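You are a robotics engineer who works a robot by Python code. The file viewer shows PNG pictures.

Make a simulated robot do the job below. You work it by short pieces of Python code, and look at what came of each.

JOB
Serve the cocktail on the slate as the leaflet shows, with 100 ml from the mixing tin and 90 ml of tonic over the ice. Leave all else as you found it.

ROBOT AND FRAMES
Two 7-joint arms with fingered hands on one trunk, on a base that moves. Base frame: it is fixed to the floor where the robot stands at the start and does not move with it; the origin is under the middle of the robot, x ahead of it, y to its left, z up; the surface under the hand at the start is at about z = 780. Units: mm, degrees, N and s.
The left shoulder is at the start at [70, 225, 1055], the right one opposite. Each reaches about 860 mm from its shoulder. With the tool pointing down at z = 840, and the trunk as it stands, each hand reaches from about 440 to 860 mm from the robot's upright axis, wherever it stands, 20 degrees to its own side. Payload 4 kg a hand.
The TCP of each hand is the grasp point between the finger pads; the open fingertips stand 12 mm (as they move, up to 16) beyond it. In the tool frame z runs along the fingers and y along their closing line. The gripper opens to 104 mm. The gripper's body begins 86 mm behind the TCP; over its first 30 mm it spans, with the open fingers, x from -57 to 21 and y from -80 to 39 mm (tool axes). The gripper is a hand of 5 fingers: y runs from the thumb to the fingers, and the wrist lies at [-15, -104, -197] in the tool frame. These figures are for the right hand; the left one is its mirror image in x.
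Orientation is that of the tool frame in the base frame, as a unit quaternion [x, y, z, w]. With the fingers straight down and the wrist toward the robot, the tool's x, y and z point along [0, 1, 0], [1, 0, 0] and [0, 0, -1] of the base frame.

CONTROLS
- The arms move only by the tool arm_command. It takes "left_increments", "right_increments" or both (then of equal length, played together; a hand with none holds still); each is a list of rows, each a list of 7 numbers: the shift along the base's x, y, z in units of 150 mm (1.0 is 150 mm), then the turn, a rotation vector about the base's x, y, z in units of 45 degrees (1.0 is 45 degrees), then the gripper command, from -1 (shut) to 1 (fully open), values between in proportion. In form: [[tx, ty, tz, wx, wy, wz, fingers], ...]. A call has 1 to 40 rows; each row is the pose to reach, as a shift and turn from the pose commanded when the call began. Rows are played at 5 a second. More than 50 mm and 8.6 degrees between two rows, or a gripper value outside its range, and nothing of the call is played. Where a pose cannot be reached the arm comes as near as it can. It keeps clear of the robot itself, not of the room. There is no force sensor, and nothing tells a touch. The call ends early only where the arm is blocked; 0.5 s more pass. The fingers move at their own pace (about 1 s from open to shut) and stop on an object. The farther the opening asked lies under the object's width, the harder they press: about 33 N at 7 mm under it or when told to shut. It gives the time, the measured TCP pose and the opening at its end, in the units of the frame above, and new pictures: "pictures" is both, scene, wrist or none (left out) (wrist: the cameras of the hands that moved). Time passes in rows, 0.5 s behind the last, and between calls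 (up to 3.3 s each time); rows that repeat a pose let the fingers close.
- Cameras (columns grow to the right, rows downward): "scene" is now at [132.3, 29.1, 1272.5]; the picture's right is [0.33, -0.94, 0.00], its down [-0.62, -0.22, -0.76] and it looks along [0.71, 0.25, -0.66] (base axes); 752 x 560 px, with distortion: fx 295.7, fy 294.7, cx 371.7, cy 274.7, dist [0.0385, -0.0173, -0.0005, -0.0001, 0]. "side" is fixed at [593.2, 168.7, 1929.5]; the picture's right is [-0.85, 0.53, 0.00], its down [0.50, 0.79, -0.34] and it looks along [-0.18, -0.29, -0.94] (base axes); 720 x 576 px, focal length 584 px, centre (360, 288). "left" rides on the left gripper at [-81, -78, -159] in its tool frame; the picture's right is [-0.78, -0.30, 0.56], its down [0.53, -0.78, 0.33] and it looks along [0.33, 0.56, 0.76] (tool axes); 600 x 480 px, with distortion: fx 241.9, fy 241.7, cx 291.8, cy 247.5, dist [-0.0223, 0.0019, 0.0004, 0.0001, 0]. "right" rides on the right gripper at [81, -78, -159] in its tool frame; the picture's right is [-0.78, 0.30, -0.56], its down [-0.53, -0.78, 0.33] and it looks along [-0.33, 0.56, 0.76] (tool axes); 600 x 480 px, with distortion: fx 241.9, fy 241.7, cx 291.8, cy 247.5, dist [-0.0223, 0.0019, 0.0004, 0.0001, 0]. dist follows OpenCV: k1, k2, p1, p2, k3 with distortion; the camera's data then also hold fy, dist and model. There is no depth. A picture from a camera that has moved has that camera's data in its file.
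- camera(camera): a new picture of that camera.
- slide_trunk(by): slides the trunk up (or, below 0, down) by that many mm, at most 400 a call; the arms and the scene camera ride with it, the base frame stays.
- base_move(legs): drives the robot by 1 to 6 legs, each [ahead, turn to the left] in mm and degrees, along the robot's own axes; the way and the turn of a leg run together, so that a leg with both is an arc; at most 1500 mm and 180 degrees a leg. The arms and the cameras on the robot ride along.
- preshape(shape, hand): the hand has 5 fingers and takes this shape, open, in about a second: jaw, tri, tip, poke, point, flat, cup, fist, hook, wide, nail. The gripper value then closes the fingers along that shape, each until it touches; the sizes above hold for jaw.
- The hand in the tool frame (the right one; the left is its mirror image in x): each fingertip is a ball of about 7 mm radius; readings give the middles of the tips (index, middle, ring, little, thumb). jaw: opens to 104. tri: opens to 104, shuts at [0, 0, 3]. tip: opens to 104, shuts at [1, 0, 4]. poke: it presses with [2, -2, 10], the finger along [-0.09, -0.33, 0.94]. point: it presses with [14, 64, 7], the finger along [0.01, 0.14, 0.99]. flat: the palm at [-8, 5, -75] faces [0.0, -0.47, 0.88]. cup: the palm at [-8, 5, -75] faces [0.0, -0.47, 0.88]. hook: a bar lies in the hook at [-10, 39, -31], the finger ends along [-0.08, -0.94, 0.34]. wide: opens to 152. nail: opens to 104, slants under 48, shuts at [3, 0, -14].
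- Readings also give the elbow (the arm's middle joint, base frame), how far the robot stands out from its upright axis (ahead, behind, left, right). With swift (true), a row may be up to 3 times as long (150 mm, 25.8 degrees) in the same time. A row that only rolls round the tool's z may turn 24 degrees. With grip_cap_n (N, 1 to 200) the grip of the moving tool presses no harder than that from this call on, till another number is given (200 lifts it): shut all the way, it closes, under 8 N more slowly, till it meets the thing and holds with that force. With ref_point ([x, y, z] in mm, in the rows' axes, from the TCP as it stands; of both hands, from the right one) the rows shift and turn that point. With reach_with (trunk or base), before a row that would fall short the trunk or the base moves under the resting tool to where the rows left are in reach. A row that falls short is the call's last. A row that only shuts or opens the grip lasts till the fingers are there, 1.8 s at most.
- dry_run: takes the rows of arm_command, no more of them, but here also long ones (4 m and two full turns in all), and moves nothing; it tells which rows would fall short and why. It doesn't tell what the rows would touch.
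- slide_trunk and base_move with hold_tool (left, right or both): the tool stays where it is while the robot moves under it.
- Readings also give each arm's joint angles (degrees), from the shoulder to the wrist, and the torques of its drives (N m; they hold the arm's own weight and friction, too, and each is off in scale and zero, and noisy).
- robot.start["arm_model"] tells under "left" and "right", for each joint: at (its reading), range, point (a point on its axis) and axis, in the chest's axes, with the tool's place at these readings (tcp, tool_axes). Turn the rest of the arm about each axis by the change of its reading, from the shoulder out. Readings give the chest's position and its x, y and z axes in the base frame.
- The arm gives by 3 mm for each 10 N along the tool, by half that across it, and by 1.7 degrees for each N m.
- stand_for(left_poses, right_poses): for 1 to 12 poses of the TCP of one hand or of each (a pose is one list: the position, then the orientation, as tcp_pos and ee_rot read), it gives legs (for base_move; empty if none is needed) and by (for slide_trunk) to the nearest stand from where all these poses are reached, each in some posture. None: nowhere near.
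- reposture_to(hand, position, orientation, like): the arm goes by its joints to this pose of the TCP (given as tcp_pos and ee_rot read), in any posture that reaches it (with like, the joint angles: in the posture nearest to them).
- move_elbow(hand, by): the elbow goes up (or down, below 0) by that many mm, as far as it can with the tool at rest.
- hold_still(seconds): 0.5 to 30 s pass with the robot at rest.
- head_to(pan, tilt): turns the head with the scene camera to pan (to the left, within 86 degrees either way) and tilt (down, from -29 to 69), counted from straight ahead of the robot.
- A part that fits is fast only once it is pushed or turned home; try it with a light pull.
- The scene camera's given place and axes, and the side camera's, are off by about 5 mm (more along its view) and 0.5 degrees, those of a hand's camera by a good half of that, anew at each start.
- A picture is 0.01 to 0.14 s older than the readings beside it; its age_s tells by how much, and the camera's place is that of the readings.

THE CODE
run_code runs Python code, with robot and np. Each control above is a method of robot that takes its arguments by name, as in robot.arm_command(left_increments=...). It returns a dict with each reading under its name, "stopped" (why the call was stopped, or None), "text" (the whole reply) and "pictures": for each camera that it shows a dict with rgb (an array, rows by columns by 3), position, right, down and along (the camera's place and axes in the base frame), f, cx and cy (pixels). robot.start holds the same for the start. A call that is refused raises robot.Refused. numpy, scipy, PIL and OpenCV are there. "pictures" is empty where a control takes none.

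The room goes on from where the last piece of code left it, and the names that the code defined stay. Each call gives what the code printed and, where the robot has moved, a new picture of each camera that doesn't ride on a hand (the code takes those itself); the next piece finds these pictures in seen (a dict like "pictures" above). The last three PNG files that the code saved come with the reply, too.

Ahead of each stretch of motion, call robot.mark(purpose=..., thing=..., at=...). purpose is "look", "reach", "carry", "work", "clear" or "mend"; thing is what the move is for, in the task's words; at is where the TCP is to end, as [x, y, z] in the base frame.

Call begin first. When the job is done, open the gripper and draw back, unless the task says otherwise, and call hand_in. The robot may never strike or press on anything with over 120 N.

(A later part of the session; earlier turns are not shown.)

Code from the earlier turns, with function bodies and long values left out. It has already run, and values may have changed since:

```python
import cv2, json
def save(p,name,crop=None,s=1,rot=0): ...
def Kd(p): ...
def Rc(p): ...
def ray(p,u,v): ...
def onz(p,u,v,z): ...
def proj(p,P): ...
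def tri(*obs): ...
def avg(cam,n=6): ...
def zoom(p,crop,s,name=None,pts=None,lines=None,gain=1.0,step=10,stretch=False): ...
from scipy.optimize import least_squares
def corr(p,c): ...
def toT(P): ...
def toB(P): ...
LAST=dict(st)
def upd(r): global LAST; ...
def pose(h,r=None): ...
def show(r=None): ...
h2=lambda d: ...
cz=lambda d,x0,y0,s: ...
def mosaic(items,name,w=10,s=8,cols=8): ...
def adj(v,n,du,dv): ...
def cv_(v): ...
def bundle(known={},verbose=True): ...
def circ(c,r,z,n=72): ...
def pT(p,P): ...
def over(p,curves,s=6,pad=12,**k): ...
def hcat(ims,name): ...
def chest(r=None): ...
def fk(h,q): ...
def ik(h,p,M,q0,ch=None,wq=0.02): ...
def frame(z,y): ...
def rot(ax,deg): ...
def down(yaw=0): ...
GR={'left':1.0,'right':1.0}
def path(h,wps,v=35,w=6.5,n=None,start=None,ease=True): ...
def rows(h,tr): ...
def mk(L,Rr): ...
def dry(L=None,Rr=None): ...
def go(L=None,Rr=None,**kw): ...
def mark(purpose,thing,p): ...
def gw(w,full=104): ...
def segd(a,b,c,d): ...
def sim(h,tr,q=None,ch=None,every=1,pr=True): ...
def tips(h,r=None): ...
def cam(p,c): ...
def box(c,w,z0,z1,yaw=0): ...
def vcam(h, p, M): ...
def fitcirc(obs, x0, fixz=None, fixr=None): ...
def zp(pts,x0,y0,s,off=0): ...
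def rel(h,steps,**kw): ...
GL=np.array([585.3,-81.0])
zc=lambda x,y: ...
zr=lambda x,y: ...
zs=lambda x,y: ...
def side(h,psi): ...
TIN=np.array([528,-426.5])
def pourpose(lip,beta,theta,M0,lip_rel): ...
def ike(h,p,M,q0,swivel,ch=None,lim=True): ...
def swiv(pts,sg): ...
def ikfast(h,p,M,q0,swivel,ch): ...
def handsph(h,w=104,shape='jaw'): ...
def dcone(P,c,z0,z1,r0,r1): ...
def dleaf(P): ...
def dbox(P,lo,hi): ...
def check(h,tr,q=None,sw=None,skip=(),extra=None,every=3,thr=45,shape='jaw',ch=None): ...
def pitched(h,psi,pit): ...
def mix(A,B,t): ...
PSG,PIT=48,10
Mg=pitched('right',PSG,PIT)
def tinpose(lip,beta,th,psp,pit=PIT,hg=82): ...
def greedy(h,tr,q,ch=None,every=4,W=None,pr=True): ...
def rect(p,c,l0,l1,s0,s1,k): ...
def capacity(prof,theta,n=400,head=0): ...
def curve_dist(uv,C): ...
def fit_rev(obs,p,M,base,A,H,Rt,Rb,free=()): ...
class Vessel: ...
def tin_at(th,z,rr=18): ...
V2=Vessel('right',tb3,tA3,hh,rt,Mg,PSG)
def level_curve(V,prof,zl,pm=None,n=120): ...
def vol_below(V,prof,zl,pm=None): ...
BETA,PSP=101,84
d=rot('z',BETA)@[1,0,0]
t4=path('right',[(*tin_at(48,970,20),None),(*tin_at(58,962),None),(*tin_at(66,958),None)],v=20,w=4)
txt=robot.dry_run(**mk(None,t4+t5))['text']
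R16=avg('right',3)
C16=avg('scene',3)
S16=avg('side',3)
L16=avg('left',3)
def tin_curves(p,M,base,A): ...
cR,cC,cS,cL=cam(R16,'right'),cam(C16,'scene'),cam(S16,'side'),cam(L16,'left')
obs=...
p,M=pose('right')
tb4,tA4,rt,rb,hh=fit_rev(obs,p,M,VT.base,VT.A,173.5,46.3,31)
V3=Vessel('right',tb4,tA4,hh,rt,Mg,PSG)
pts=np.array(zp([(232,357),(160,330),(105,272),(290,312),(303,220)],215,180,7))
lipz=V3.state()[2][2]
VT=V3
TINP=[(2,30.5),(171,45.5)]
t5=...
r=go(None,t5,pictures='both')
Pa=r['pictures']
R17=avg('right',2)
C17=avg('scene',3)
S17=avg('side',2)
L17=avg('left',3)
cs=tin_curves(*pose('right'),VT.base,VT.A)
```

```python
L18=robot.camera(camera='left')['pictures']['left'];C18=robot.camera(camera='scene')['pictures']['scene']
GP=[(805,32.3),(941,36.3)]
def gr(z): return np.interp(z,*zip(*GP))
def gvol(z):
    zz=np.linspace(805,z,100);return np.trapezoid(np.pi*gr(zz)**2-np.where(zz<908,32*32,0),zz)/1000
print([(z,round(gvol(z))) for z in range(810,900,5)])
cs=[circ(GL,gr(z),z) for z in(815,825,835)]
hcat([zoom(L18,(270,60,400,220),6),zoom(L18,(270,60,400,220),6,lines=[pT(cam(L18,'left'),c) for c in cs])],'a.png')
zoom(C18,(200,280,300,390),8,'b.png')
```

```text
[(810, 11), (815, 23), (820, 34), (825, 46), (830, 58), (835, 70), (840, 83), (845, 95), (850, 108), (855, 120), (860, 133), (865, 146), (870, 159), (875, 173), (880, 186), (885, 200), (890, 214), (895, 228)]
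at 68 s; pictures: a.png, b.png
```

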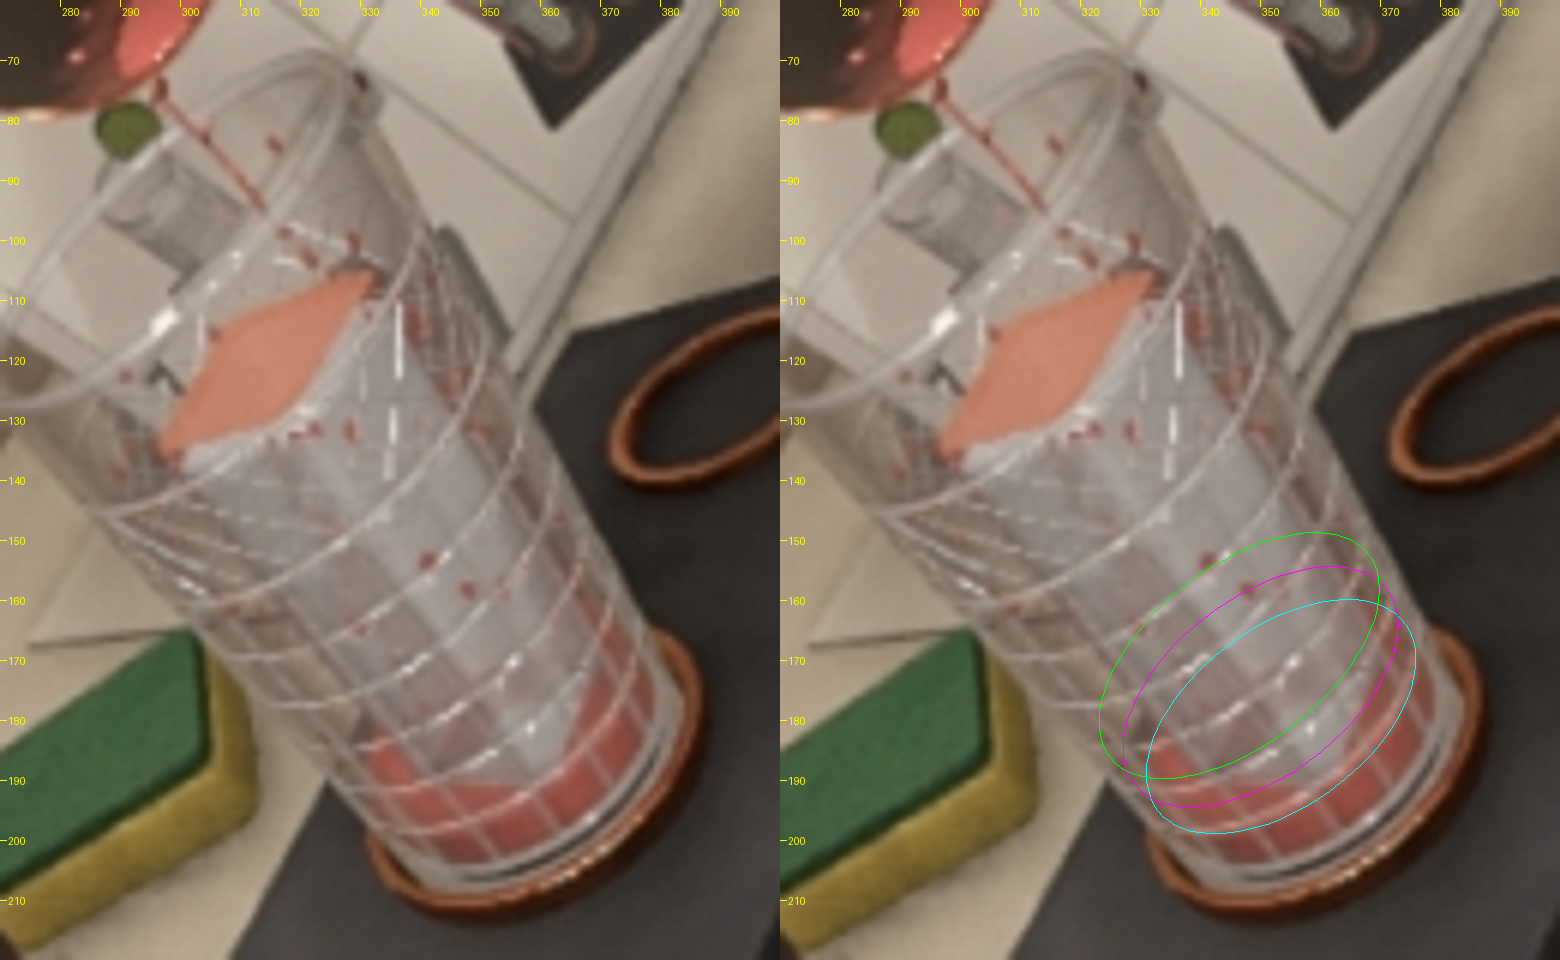

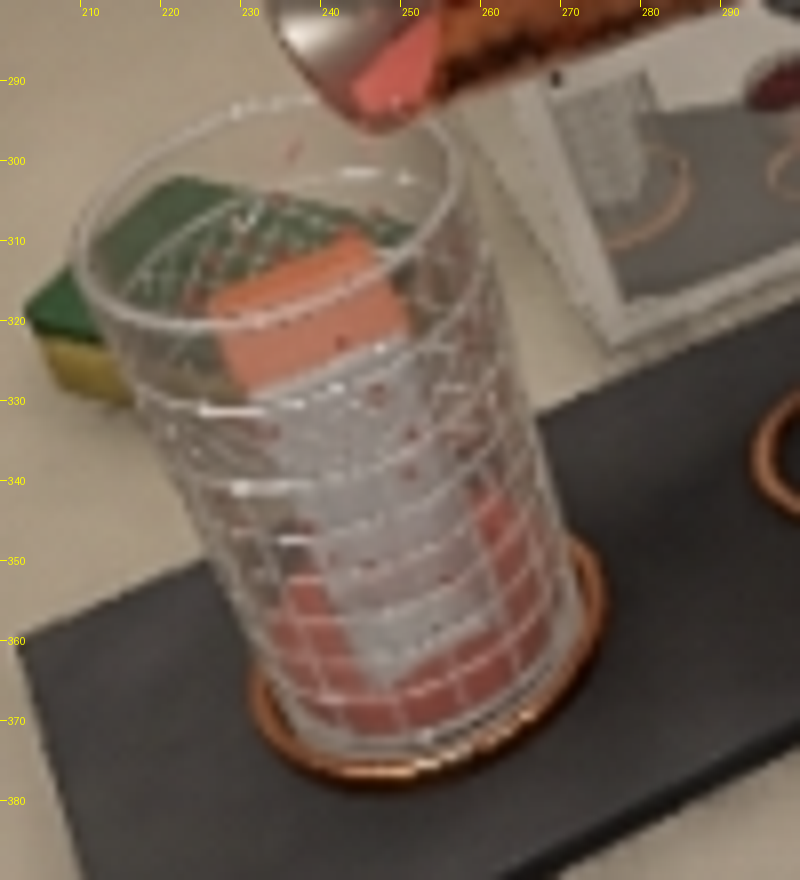

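```python
print([(t,round(capacity(TINP,t,head=3))) for t in np.arange(75,85,0.5)])
def tilt_to(V,atf,th1,z,n,hold,**kw):
    th0=V.state()[0];z0=V.state()[2][2]
    tr=[(*atf(th0+(th1-th0)*(i+1)/n,z0+(z-z0)*(i+1)/n),-1) for i in range(n)];tr+=[tr[-1]]*hold
    r=go(*((None,tr) if V.h=='right' else (tr,None)),**kw);print(V.state());return r
r=tilt_to(VT,lambda th,z:tin_at(th,z,16),79.5,956,7,10)
L19=robot.camera(camera='left')['pictures']['left'];C19=robot.camera(camera='scene')['pictures']['scene'];R19=robot.camera(camera='right')['pictures']['right']
def lvl_pic(Lp,Cp,zs,name='a.png'):
    e=np.array([[566,-64,z] for z in zs]);cs=[circ(GL,gr(z),z) for z in zs[::2]]
    hcat([zoom(Lp,(280,90,395,215),7,pts=pT(cam(Lp,'left'),e)),zoom(Cp,(210,300,285,385),10,pts=pT(cam(Cp,'scene'),e))],name)
lvl_pic(L19,C19,[815,825,835,845,855])
zoom(R19,(20,130,320,420),3,'b.png',step=50)
```

```text
[(np.float64(75.0), 142), (np.float64(75.5), 134), (np.float64(76.0), 125), (np.float64(76.5), 117), (np.float64(77.0), 109), (np.float64(77.5), 101), (np.float64(78.0), 93), (np.float64(78.5), 86), (np.float64(79.0), 78), (np.float64(79.5), 71), (np.float64(80.0), 64), (np.float64(80.5), 57), (np.float64(81.0), 51), (np.float64(81.5), 45), (np.float64(82.0), 39), (np.float64(82.5), 33), (np.float64(83.0), 27), (np.float64(83.5), 22), (np.float64(84.0), 18), (np.float64(84.5), 13)]
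right err [-0.5  0.1 -2.1] [-0.2  0.4  0.2]
t 72.9 base [0.8, -0.6, -20.3] chest [-0.3, 0.8, 1049.5]
left [513.6  89.1 882.8] z [0.16, -0.13, -0.98] y [0.75, -0.63, 0.21] w 95.2 tri q [53.8, 41.5, -44.8, 122.2, 55.0, -74.4, 23.4] el [283.4 432.7 906.7]
right [ 603.9 -188.   978. ] z [0.3, -0.11, -0.95] y [0.95, 0.15, 0.28] w 60.1 jaw q [69.2, 39.5, -46.2, 112.7, -142.3, 92.7, -141.1] el [ 321.1 -425.   969.4]
(np.float64(79.5429141932197), np.float64(101.1130096183787), array([587.7, -96.7, 953.8]))
at 73 s; pictures: scene, side, a.png, b.png
```

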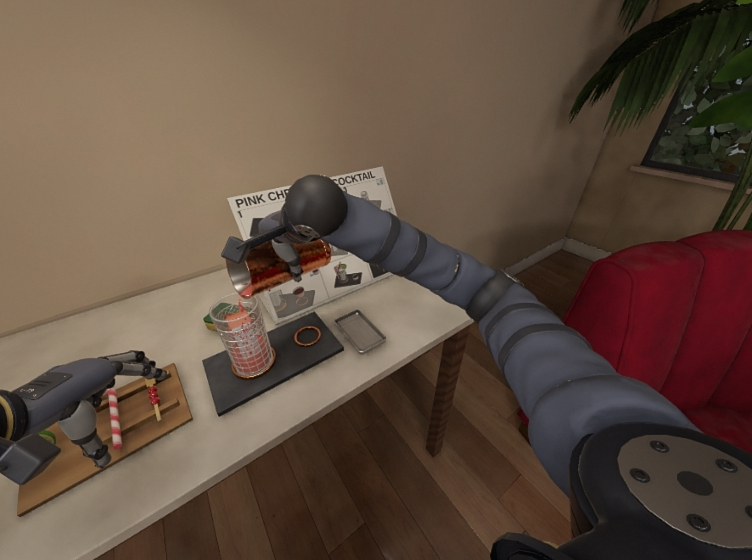

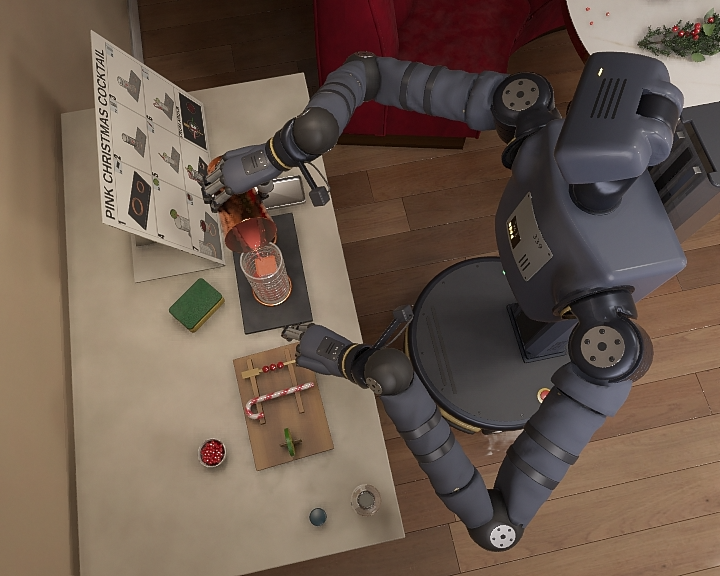

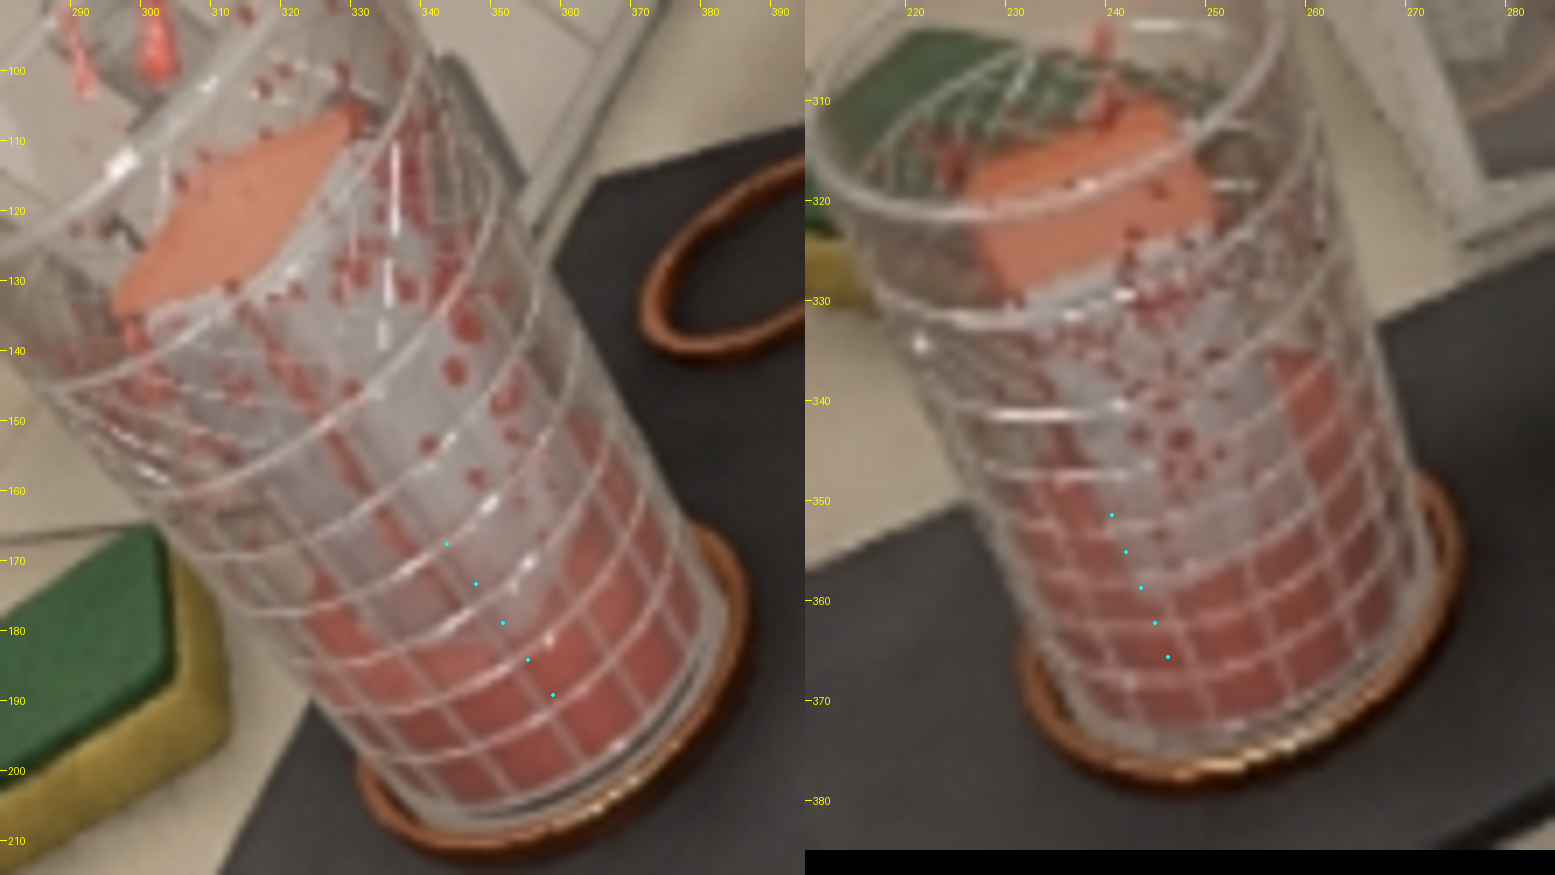

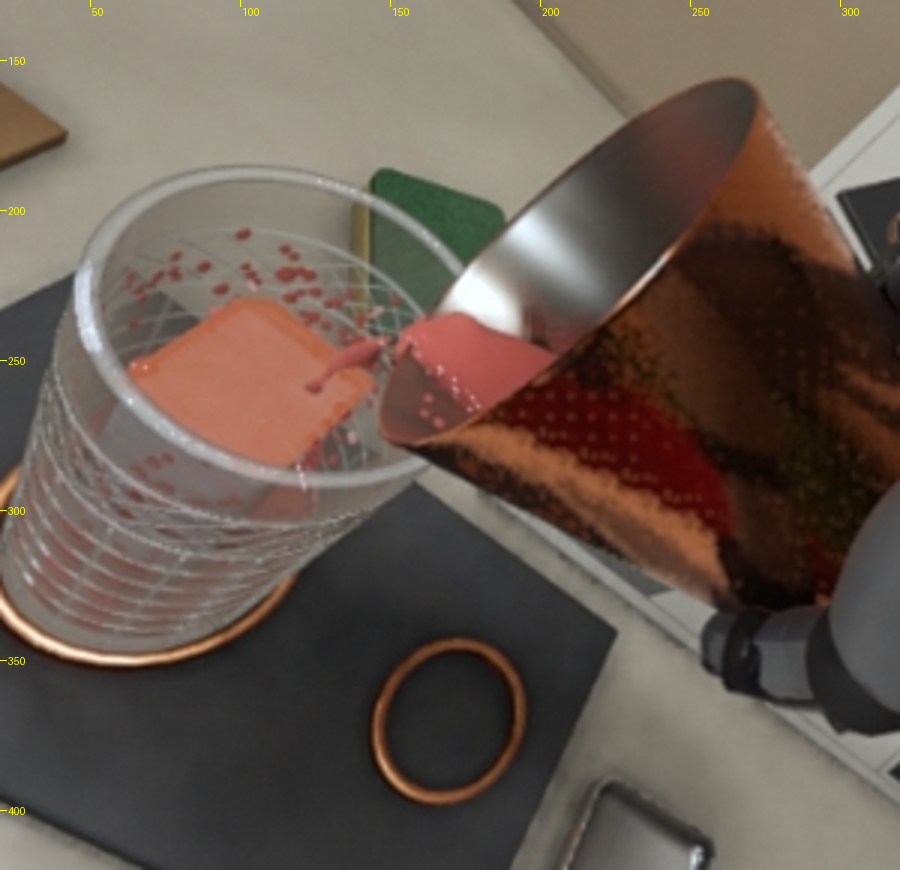

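```python
L19=robot.camera(camera='left')['pictures']['left'];C19=robot.camera(camera='scene')['pictures']['scene'];S19=robot.camera(camera='side')['pictures']['side']
def lvl_pic(Lp,Cp,zs,name='a.png',ice=((595.7,-63),(566,-64),(564.3,-95.6))):
    cs=[np.array([[*c,z] for c in ice]) for z in zs]
    hcat([zoom(Lp,(295,125,390,215),9,lines=[pT(cam(Lp,'left'),c) for c in cs]),zoom(Cp,(218,320,280,382),12,lines=[pT(cam(Cp,'scene'),c) for c in cs])],name)
lvl_pic(L19,C19,[825,835,845])
lvl_pic(L19,C19,[],'b.png')
zoom(S19,(215,200,305,320),8,'c.png')
```

```text
at 77 s; pictures: a.png, b.png, c.png
```

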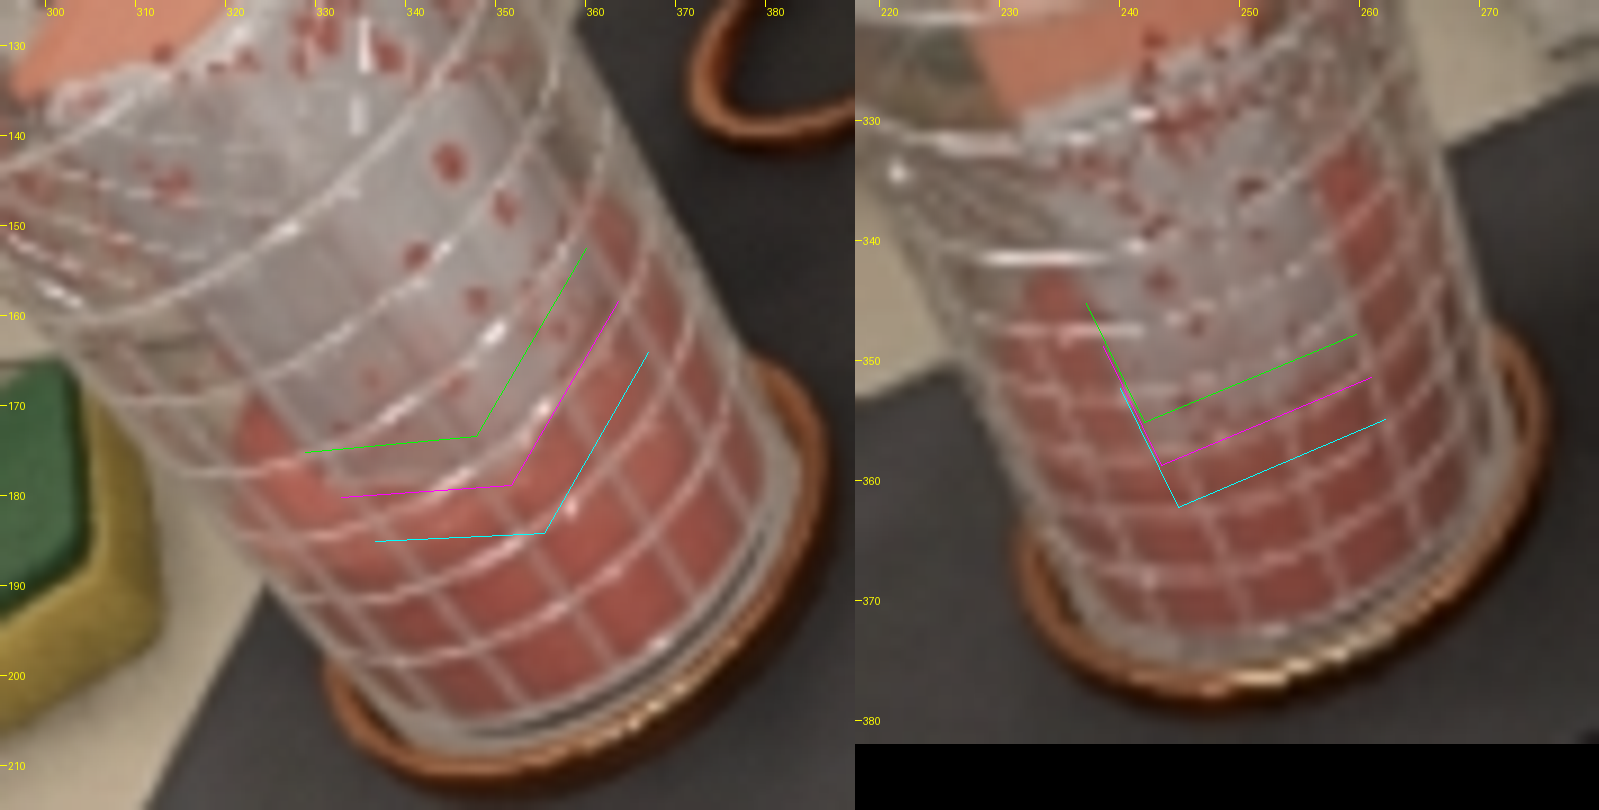

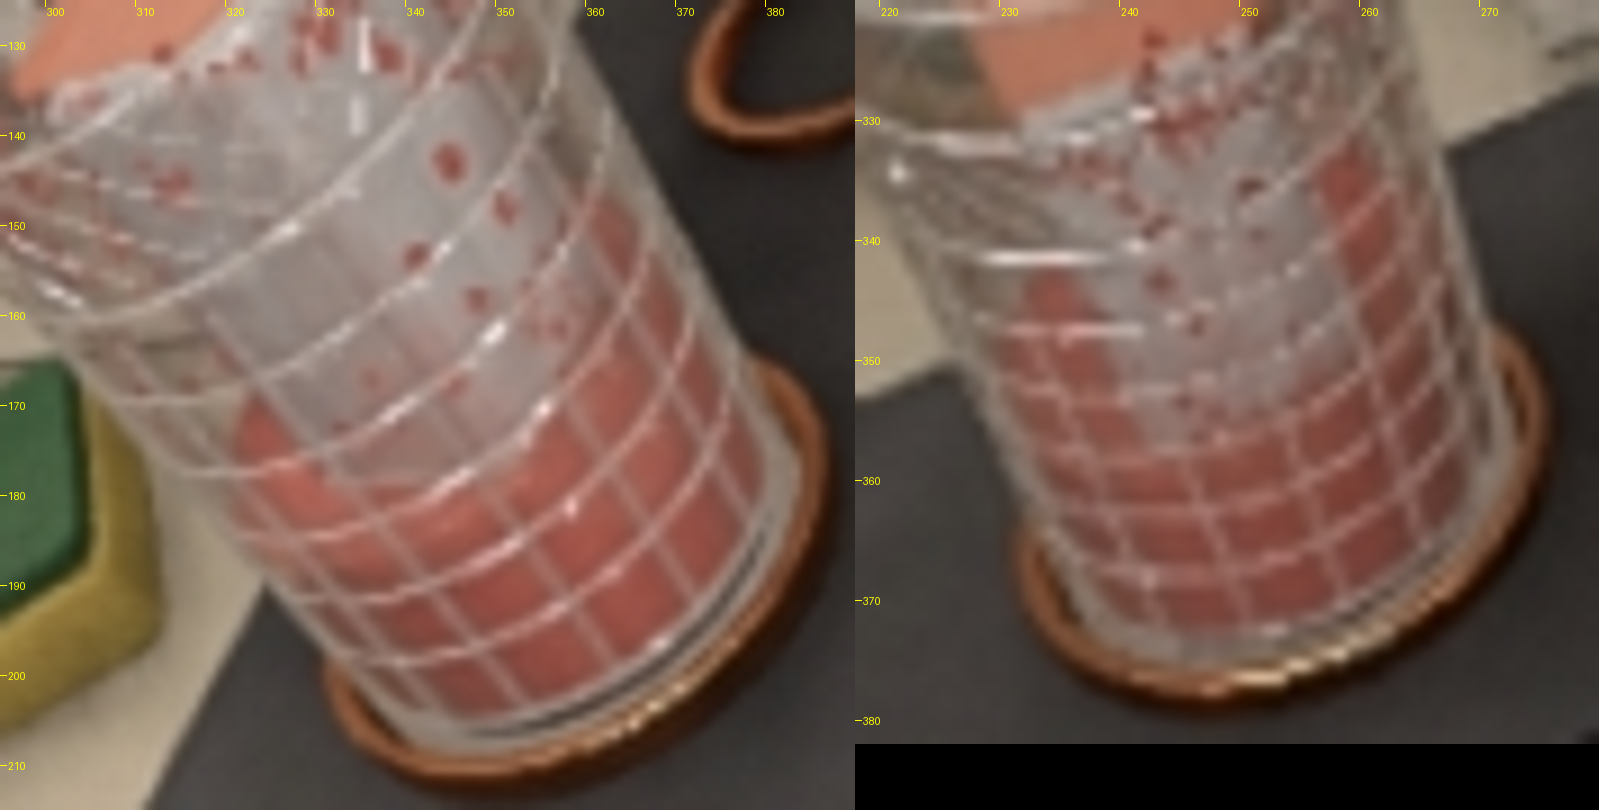

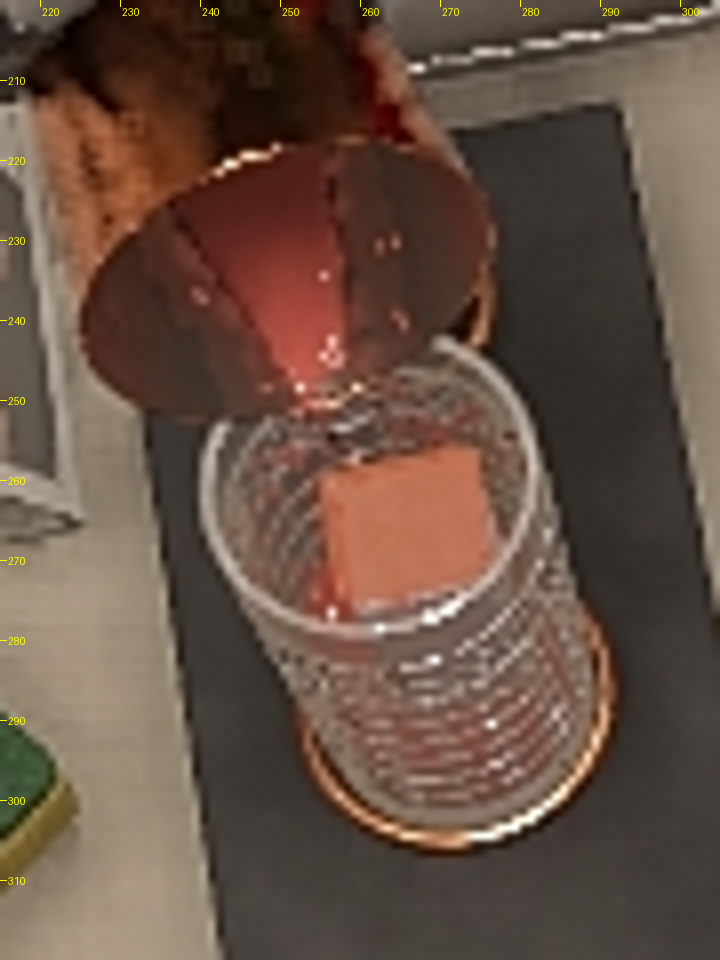

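```python
cL=cam(L19,'left');cC=cam(C19,'scene')
top=[(cL,zp([(228,460),(253,400),(600,198),(637,232)],295,125,9)),(cC,zp([(1030,272),(992,345),(1345,143),(1385,170)],218,320,12,855))]
bot=[(cL,zp([(470,716),(600,682),(740,562),(766,480),(400,703)],295,125,9)),(cC,zp([(1200,634),(1330,608),(1430,540),(1468,460),(1100,595)],218,320,12,855))]
for z in(835,837.5,840): print(z,fitcirc(top,[585,-81,837,33],fixz=z),fitcirc(top[:1],[585,-81,837,33],fixz=z))
print(fitcirc(bot,[585,-81,805,32]))
for z in(802,804,806): print(z,fitcirc(bot[:1],[585,-81,805,32],fixz=z),fitcirc(bot[1:],[585,-81,805,32],fixz=z))
cs=[circ(GL,gr(837.5),837.5),circ(GL,gr(805),805)]
hcat([zoom(L19,(295,125,390,215),9,lines=[pT(cL,c) for c in cs]),zoom(C19,(218,320,280,382),12,lines=[pT(cC,c) for c in cs])],'a.png')
```

```text
835 (array([590.2, -81.3, 835. ,  36.3]), np.float64(1.08)) (array([591.8, -84.8, 835. ,  34.3]), np.float64(0.28))
837.5 (array([588.8, -81. , 837.5,  35.1]), np.float64(1.1)) (array([589. , -82.3, 837.5,  33.8]), np.float64(0.27))
840 (array([587.5, -80.8, 840. ,  33.9]), np.float64(1.2)) (array([586.1, -79.9, 840. ,  33.4]), np.float64(0.27))
(array([583.8, -79.3, 803.1,  31.4]), np.float64(0.87))
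802 (array([585.7, -81.8, 802. ,  33.5]), np.float64(0.41)) (array([584.3, -79.4, 802. ,  30.4]), np.float64(0.32))
804 (array([583.8, -80.2, 804. ,  33.2]), np.float64(0.4)) (array([582.4, -79.3, 804. ,  30.3]), np.float64(0.32))
806 (array([581.9, -78.6, 806. ,  32.9]), np.float64(0.4)) (array([580.5, -79.2, 806. ,  30.1]), np.float64(0.32))
at 77 s; pictures: a.png
```

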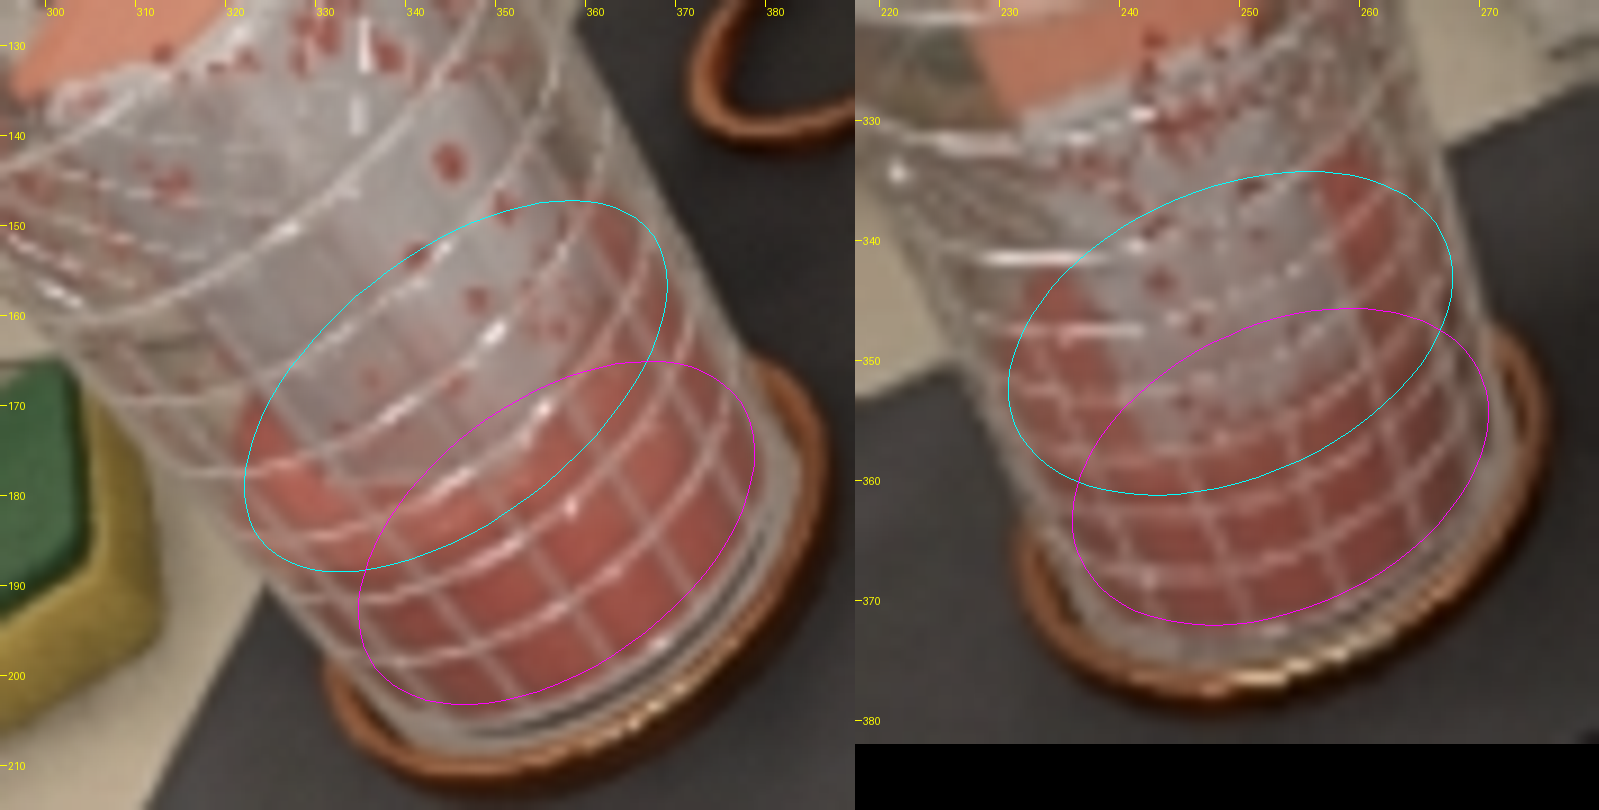

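```python
def turn_about(h,axis,degs,lip,dz=0,**kw):
    """turn the commanded pose about the lip, by the listed angles"""
    p,M=pose(h);rw=[]
    for i,a in enumerate(degs):
        Q=rot(axis,a);q=lip+Q@(p-lip)+[0,0,dz*min(1,(i+1)/3)]
        rw.append([*map(float,toB(q-p)/150),*map(float,toB(np.array(axis)*a)/45),float(GR[h])])
    r=upd(robot.arm_command(**{h+'_increments':rw},**kw));return r
axT=np.cross([0,0,1],d)
r=turn_about('right',axT,[0.5,1.0,1.5]+[1.5]*8,VT.state()[2],dz=1);print(VT.state(),r['time_s'])
L20=robot.camera(camera='left')['pictures']['left'];C20=robot.camera(camera='scene')['pictures']['scene']
lvl_pic(L20,C20,[840,846,852])
```

```text
(np.float64(80.93163665933106), np.float64(101.10474359220544), array([587.1, -96.5, 955.3])) 82.4
at 83 s; pictures: scene, side, a.png
```

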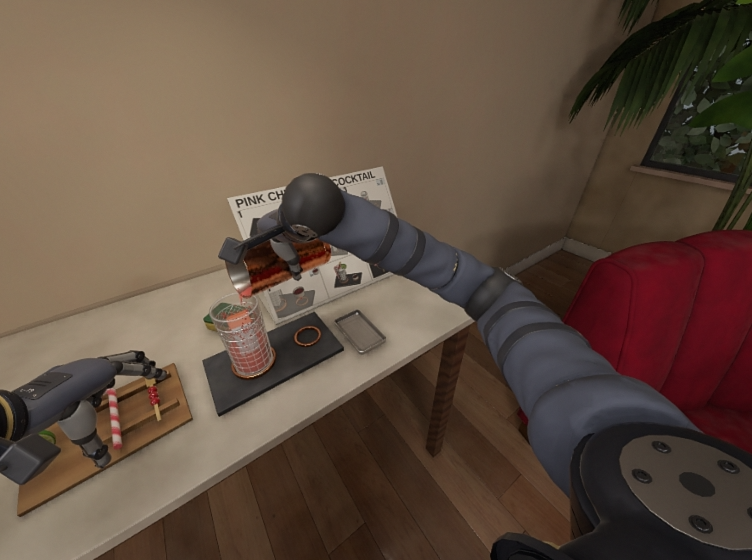

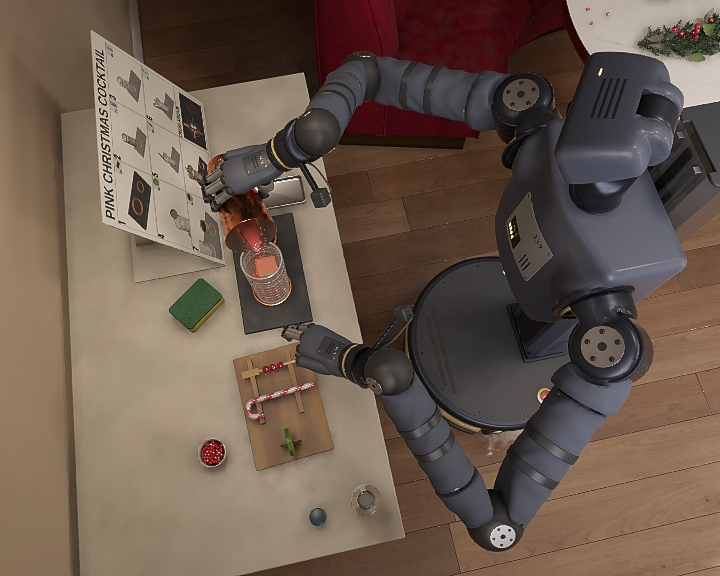

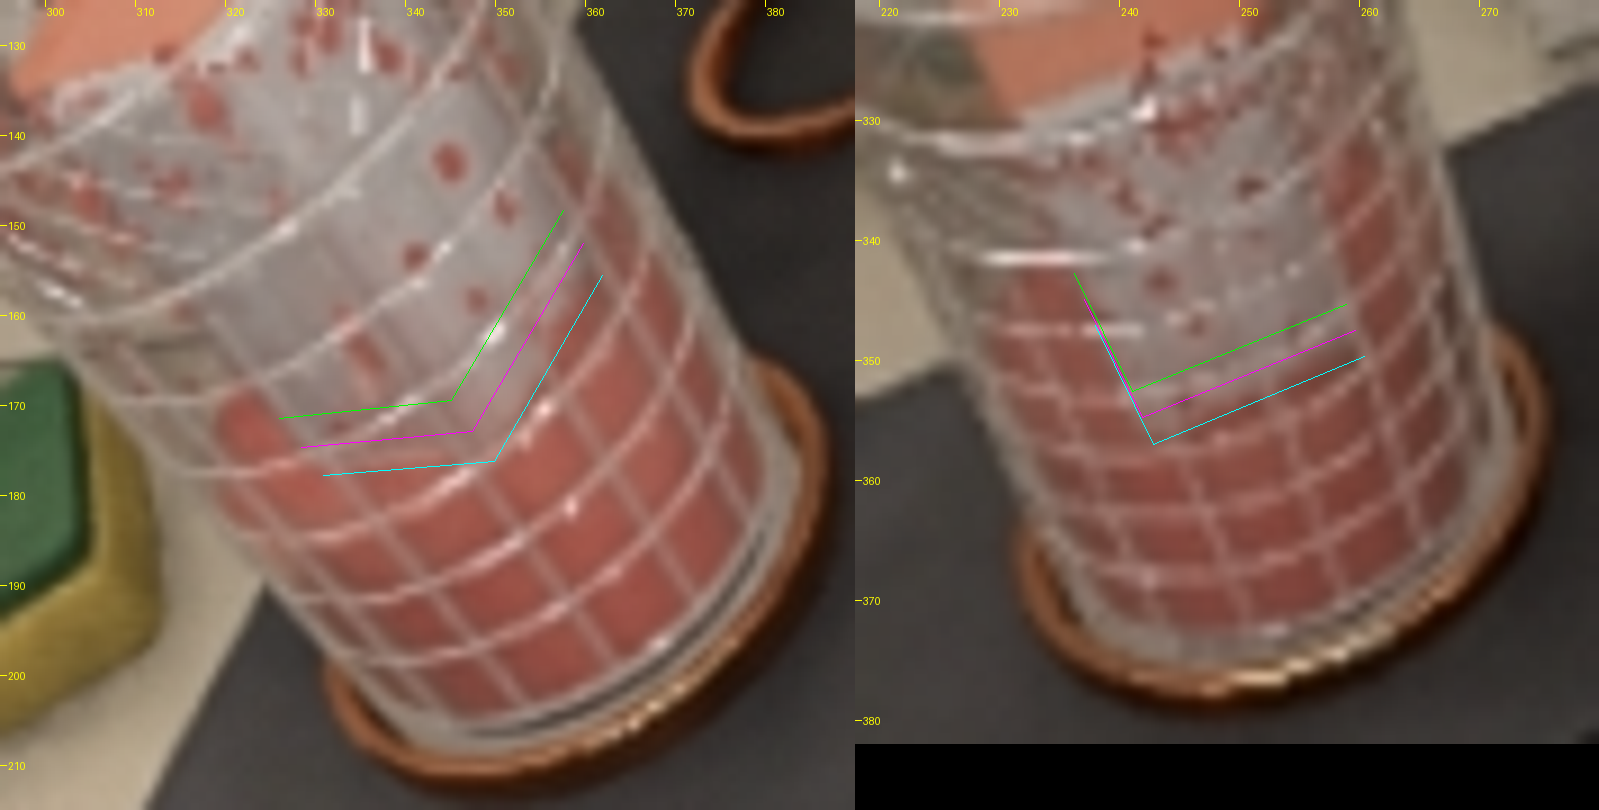

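```python
L20=robot.camera(camera='left')['pictures']['left'];C20=robot.camera(camera='scene')['pictures']['scene'];S20=robot.camera(camera='side')['pictures']['side']
lvl_pic(L20,C20,[840,846,852])
def redprof(Lp,c='left',ice=((595.7,-63),(566,-64),(564.3,-95.6)),zs=np.arange(810,905,0.5)):
    q=cam(Lp,c);im=Lp['rgb'].astype(np.float32);red=(im[...,0]-0.5*(im[...,1]+im[...,2]))/np.maximum(im.sum(2)/3,1)
    out=[]
    for a,b in((ice[0],ice[1]),(ice[1],ice[2])):
        t=np.linspace(.15,.85,25)[:,None];xy=np.array(a)+(np.array(b)-np.array(a))*t
        pr=[]
        for z in zs:
            uv=(pT(q,np.c_[xy,np.full(25,z)])-0.5).astype(np.float32);pr.append(np.percentile(cv2.remap(red,uv[None,:,0],uv[None,:,1],cv2.INTER_LINEAR),70))
        out.append(np.array(pr))
    return zs,out
def level(Lp,c='left',**k):
    zs,o=redprof(Lp,c,**k);res=[]
    for pr in o:
        from scipy.ndimage import gaussian_filter1d
        g=-np.gradient(gaussian_filter1d(pr,3));res.append(zs[np.argmax(g)])
    return res
print(level(L18),level(L19),level(L20),level(C19,'scene')[1],level(C20,'scene')[1])
zoom(S20,(215,200,305,320),8,'c.png')
```

```text
[np.float64(813.0), np.float64(812.5)] [np.float64(836.5), np.float64(834.0)] [np.float64(847.5), np.float64(847.5)] 901.0 847.0
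at 86 s; pictures: a.png, c.png
```

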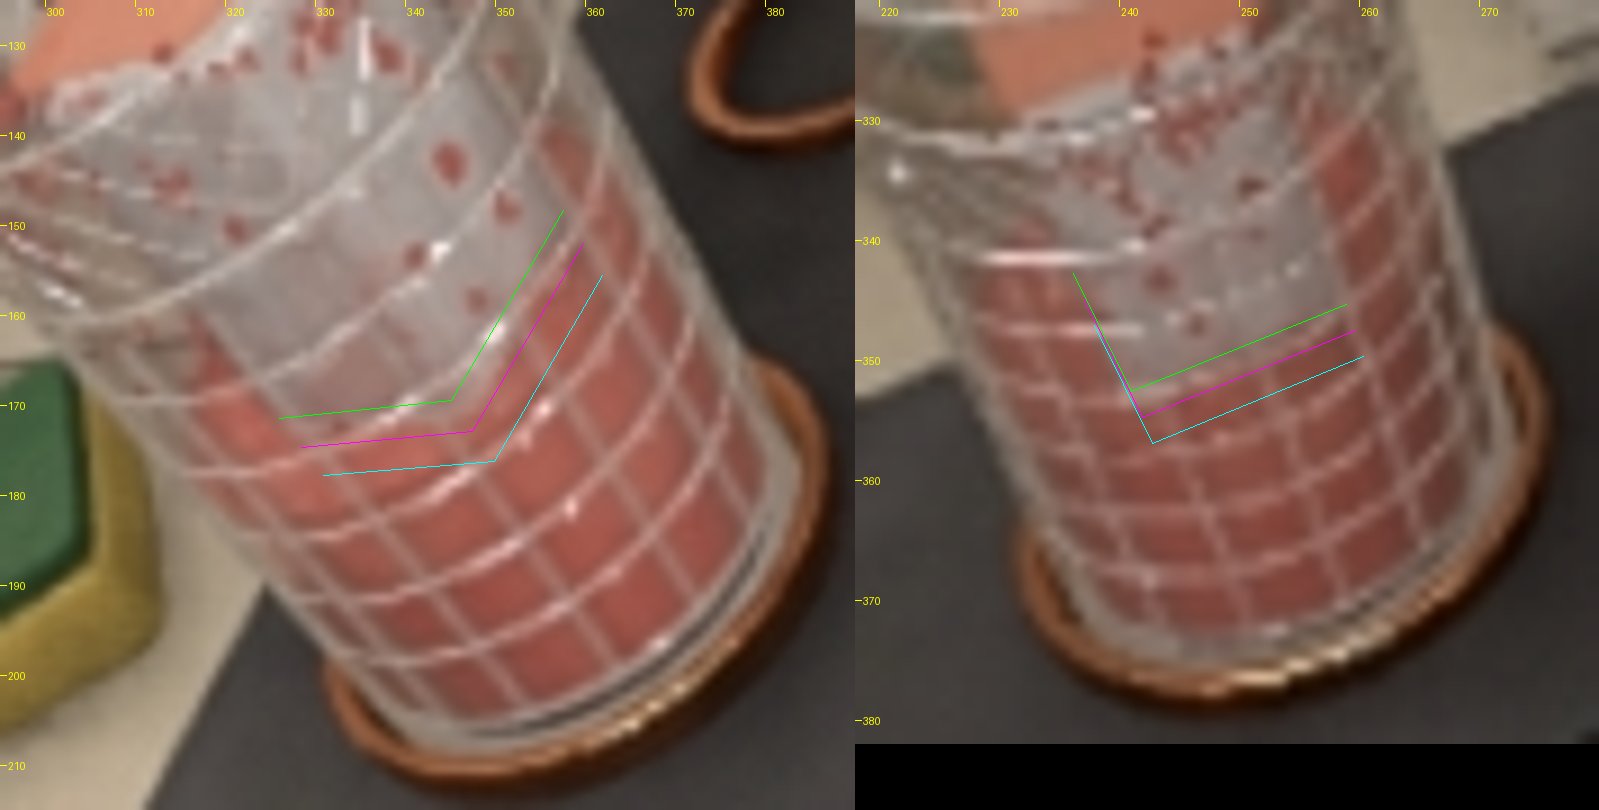

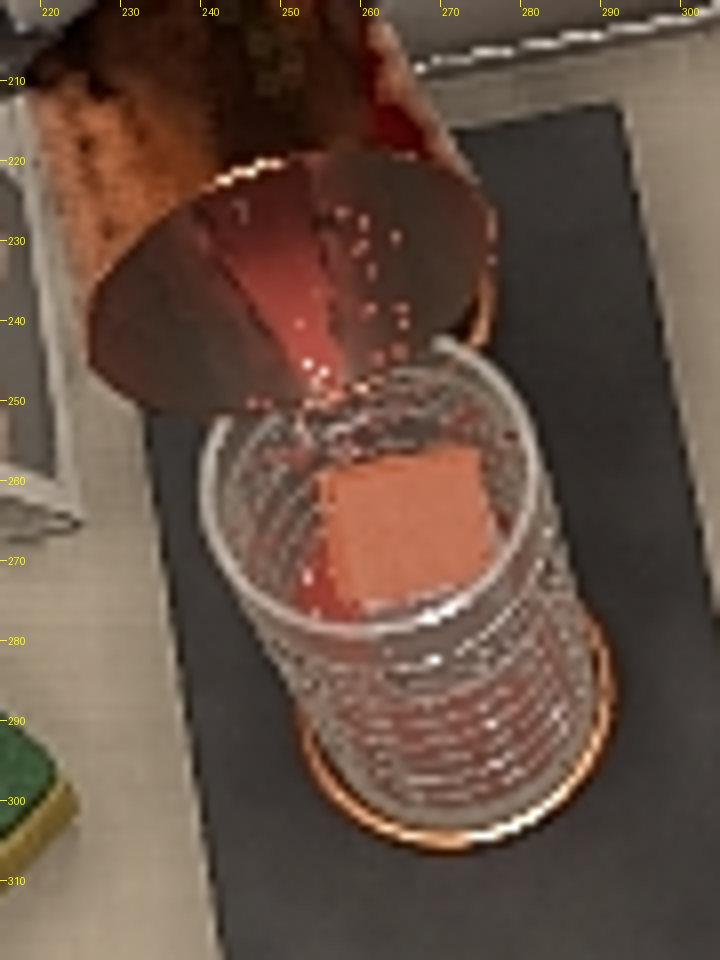

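```python
pS,MS=VT.stand([*TIN,779.5],PSG)
mark('carry','mixing tin',pS)
wp=[(*tin_at(70,958,16),None),(*tin_at(55,965,17),None),(*tin_at(40,980,30),None),(*tin_at(20,998,85),None),(*VT.at([555,-290,1000],BETA,4,60),None),(pS+[2,10,28],MS,None),(pS+[0,0,10],MS,None)]
tb_=path('right',wp,v=27,w=5.5)
greedy('right',tb_,LAST['right_joint angles'],every=6)
check('right',tb_,sw=35,skip=('tin',),extra=VT.pts(31),every=0)
txt=robot.dry_run(**mk(None,tb_))['text'];print(txt)
if 'every row' in txt:
    r=go(None,tb_)
    R21=avg('right',2);C21=avg('scene',2);S21=avg('side',2);L21=avg('left',2)
    print(level(L21),level(C21,'scene'))
    def tin_curves(V): 
        p,M=pose(V.h);return [(circ([0,0],rr,z)@V.A.T+V.base)@M.T+p for z,rr in((V.H,V.Rt),(0,31))]
    cs=tin_curves(VT)
    hcat([over(cam(R21,'right'),cs,3),over(cam(C21,'scene'),cs,7),over(cam(S21,'side'),cs,7)],'a.png')
    save(L21,'b.png',(230,20,520,280),4)
```

```text
0 [  69.   39.  -46.  113. -142.   93. -141.] sw 59 mg 22 el [ 321. -423.  969.]
6 [  53.   45.  -32.  110. -127.   74. -133.] sw 52 mg 34 el [ 271. -452.  920.]
12 [  35.   49.  -15.  101. -103.   56. -137.] sw 48 mg 35 el [ 212. -471.  881.]
18 [  -7.   53.   19.  114. -111.   38. -115.] sw 54 mg 30 el [  66. -491.  854.]
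22 [ -16.   48.   27.  112. -110.   35. -119.] sw 53 mg 32 el [  25. -474.  837.]
worst {'glass': (9, 4), 'leaf': (57, 11), 'table': (9, 22), 'slate': (41, 13), 'tray': (36, 18)}
every row is in reach
right fingertips at the last pose, as now bent (base frame): [[375.0, -616.0, 878.0], [369.0, -619.0, 862.0], [362.0, -623.0, 848.0], [345.0, -627.0, 837.0], [334.0, -544.0, 872.0]]
right err [ 0.2 -0.1 -0. ] [-0.1  0.1  0. ]
t 91.4 base [0.8, -0.6, -20.3] chest [0.5, -0.4, 1047.9]
left [513.5  89.  883. ] z [0.16, -0.13, -0.98] y [0.75, -0.63, 0.21] w 95.2 tri q [53.9, 41.5, -44.8, 122.2, 55.2, -74.5, 23.5] el [285.6 433.1 908.4]
right [ 529.  -420.9  872. ] z [0.63, 0.7, -0.34] y [0.74, -0.67, 0.01] w 59.3 jaw q [-16.6, 47.8, 27.7, 112.7, -110.8, 35.2, -118.3] el [  28.3 -476.8  838. ]
[np.float64(848.0), np.float64(848.0)] [np.float64(838.5), np.float64(847.0)]
at 91 s; pictures: scene, side, a.png, b.png
```

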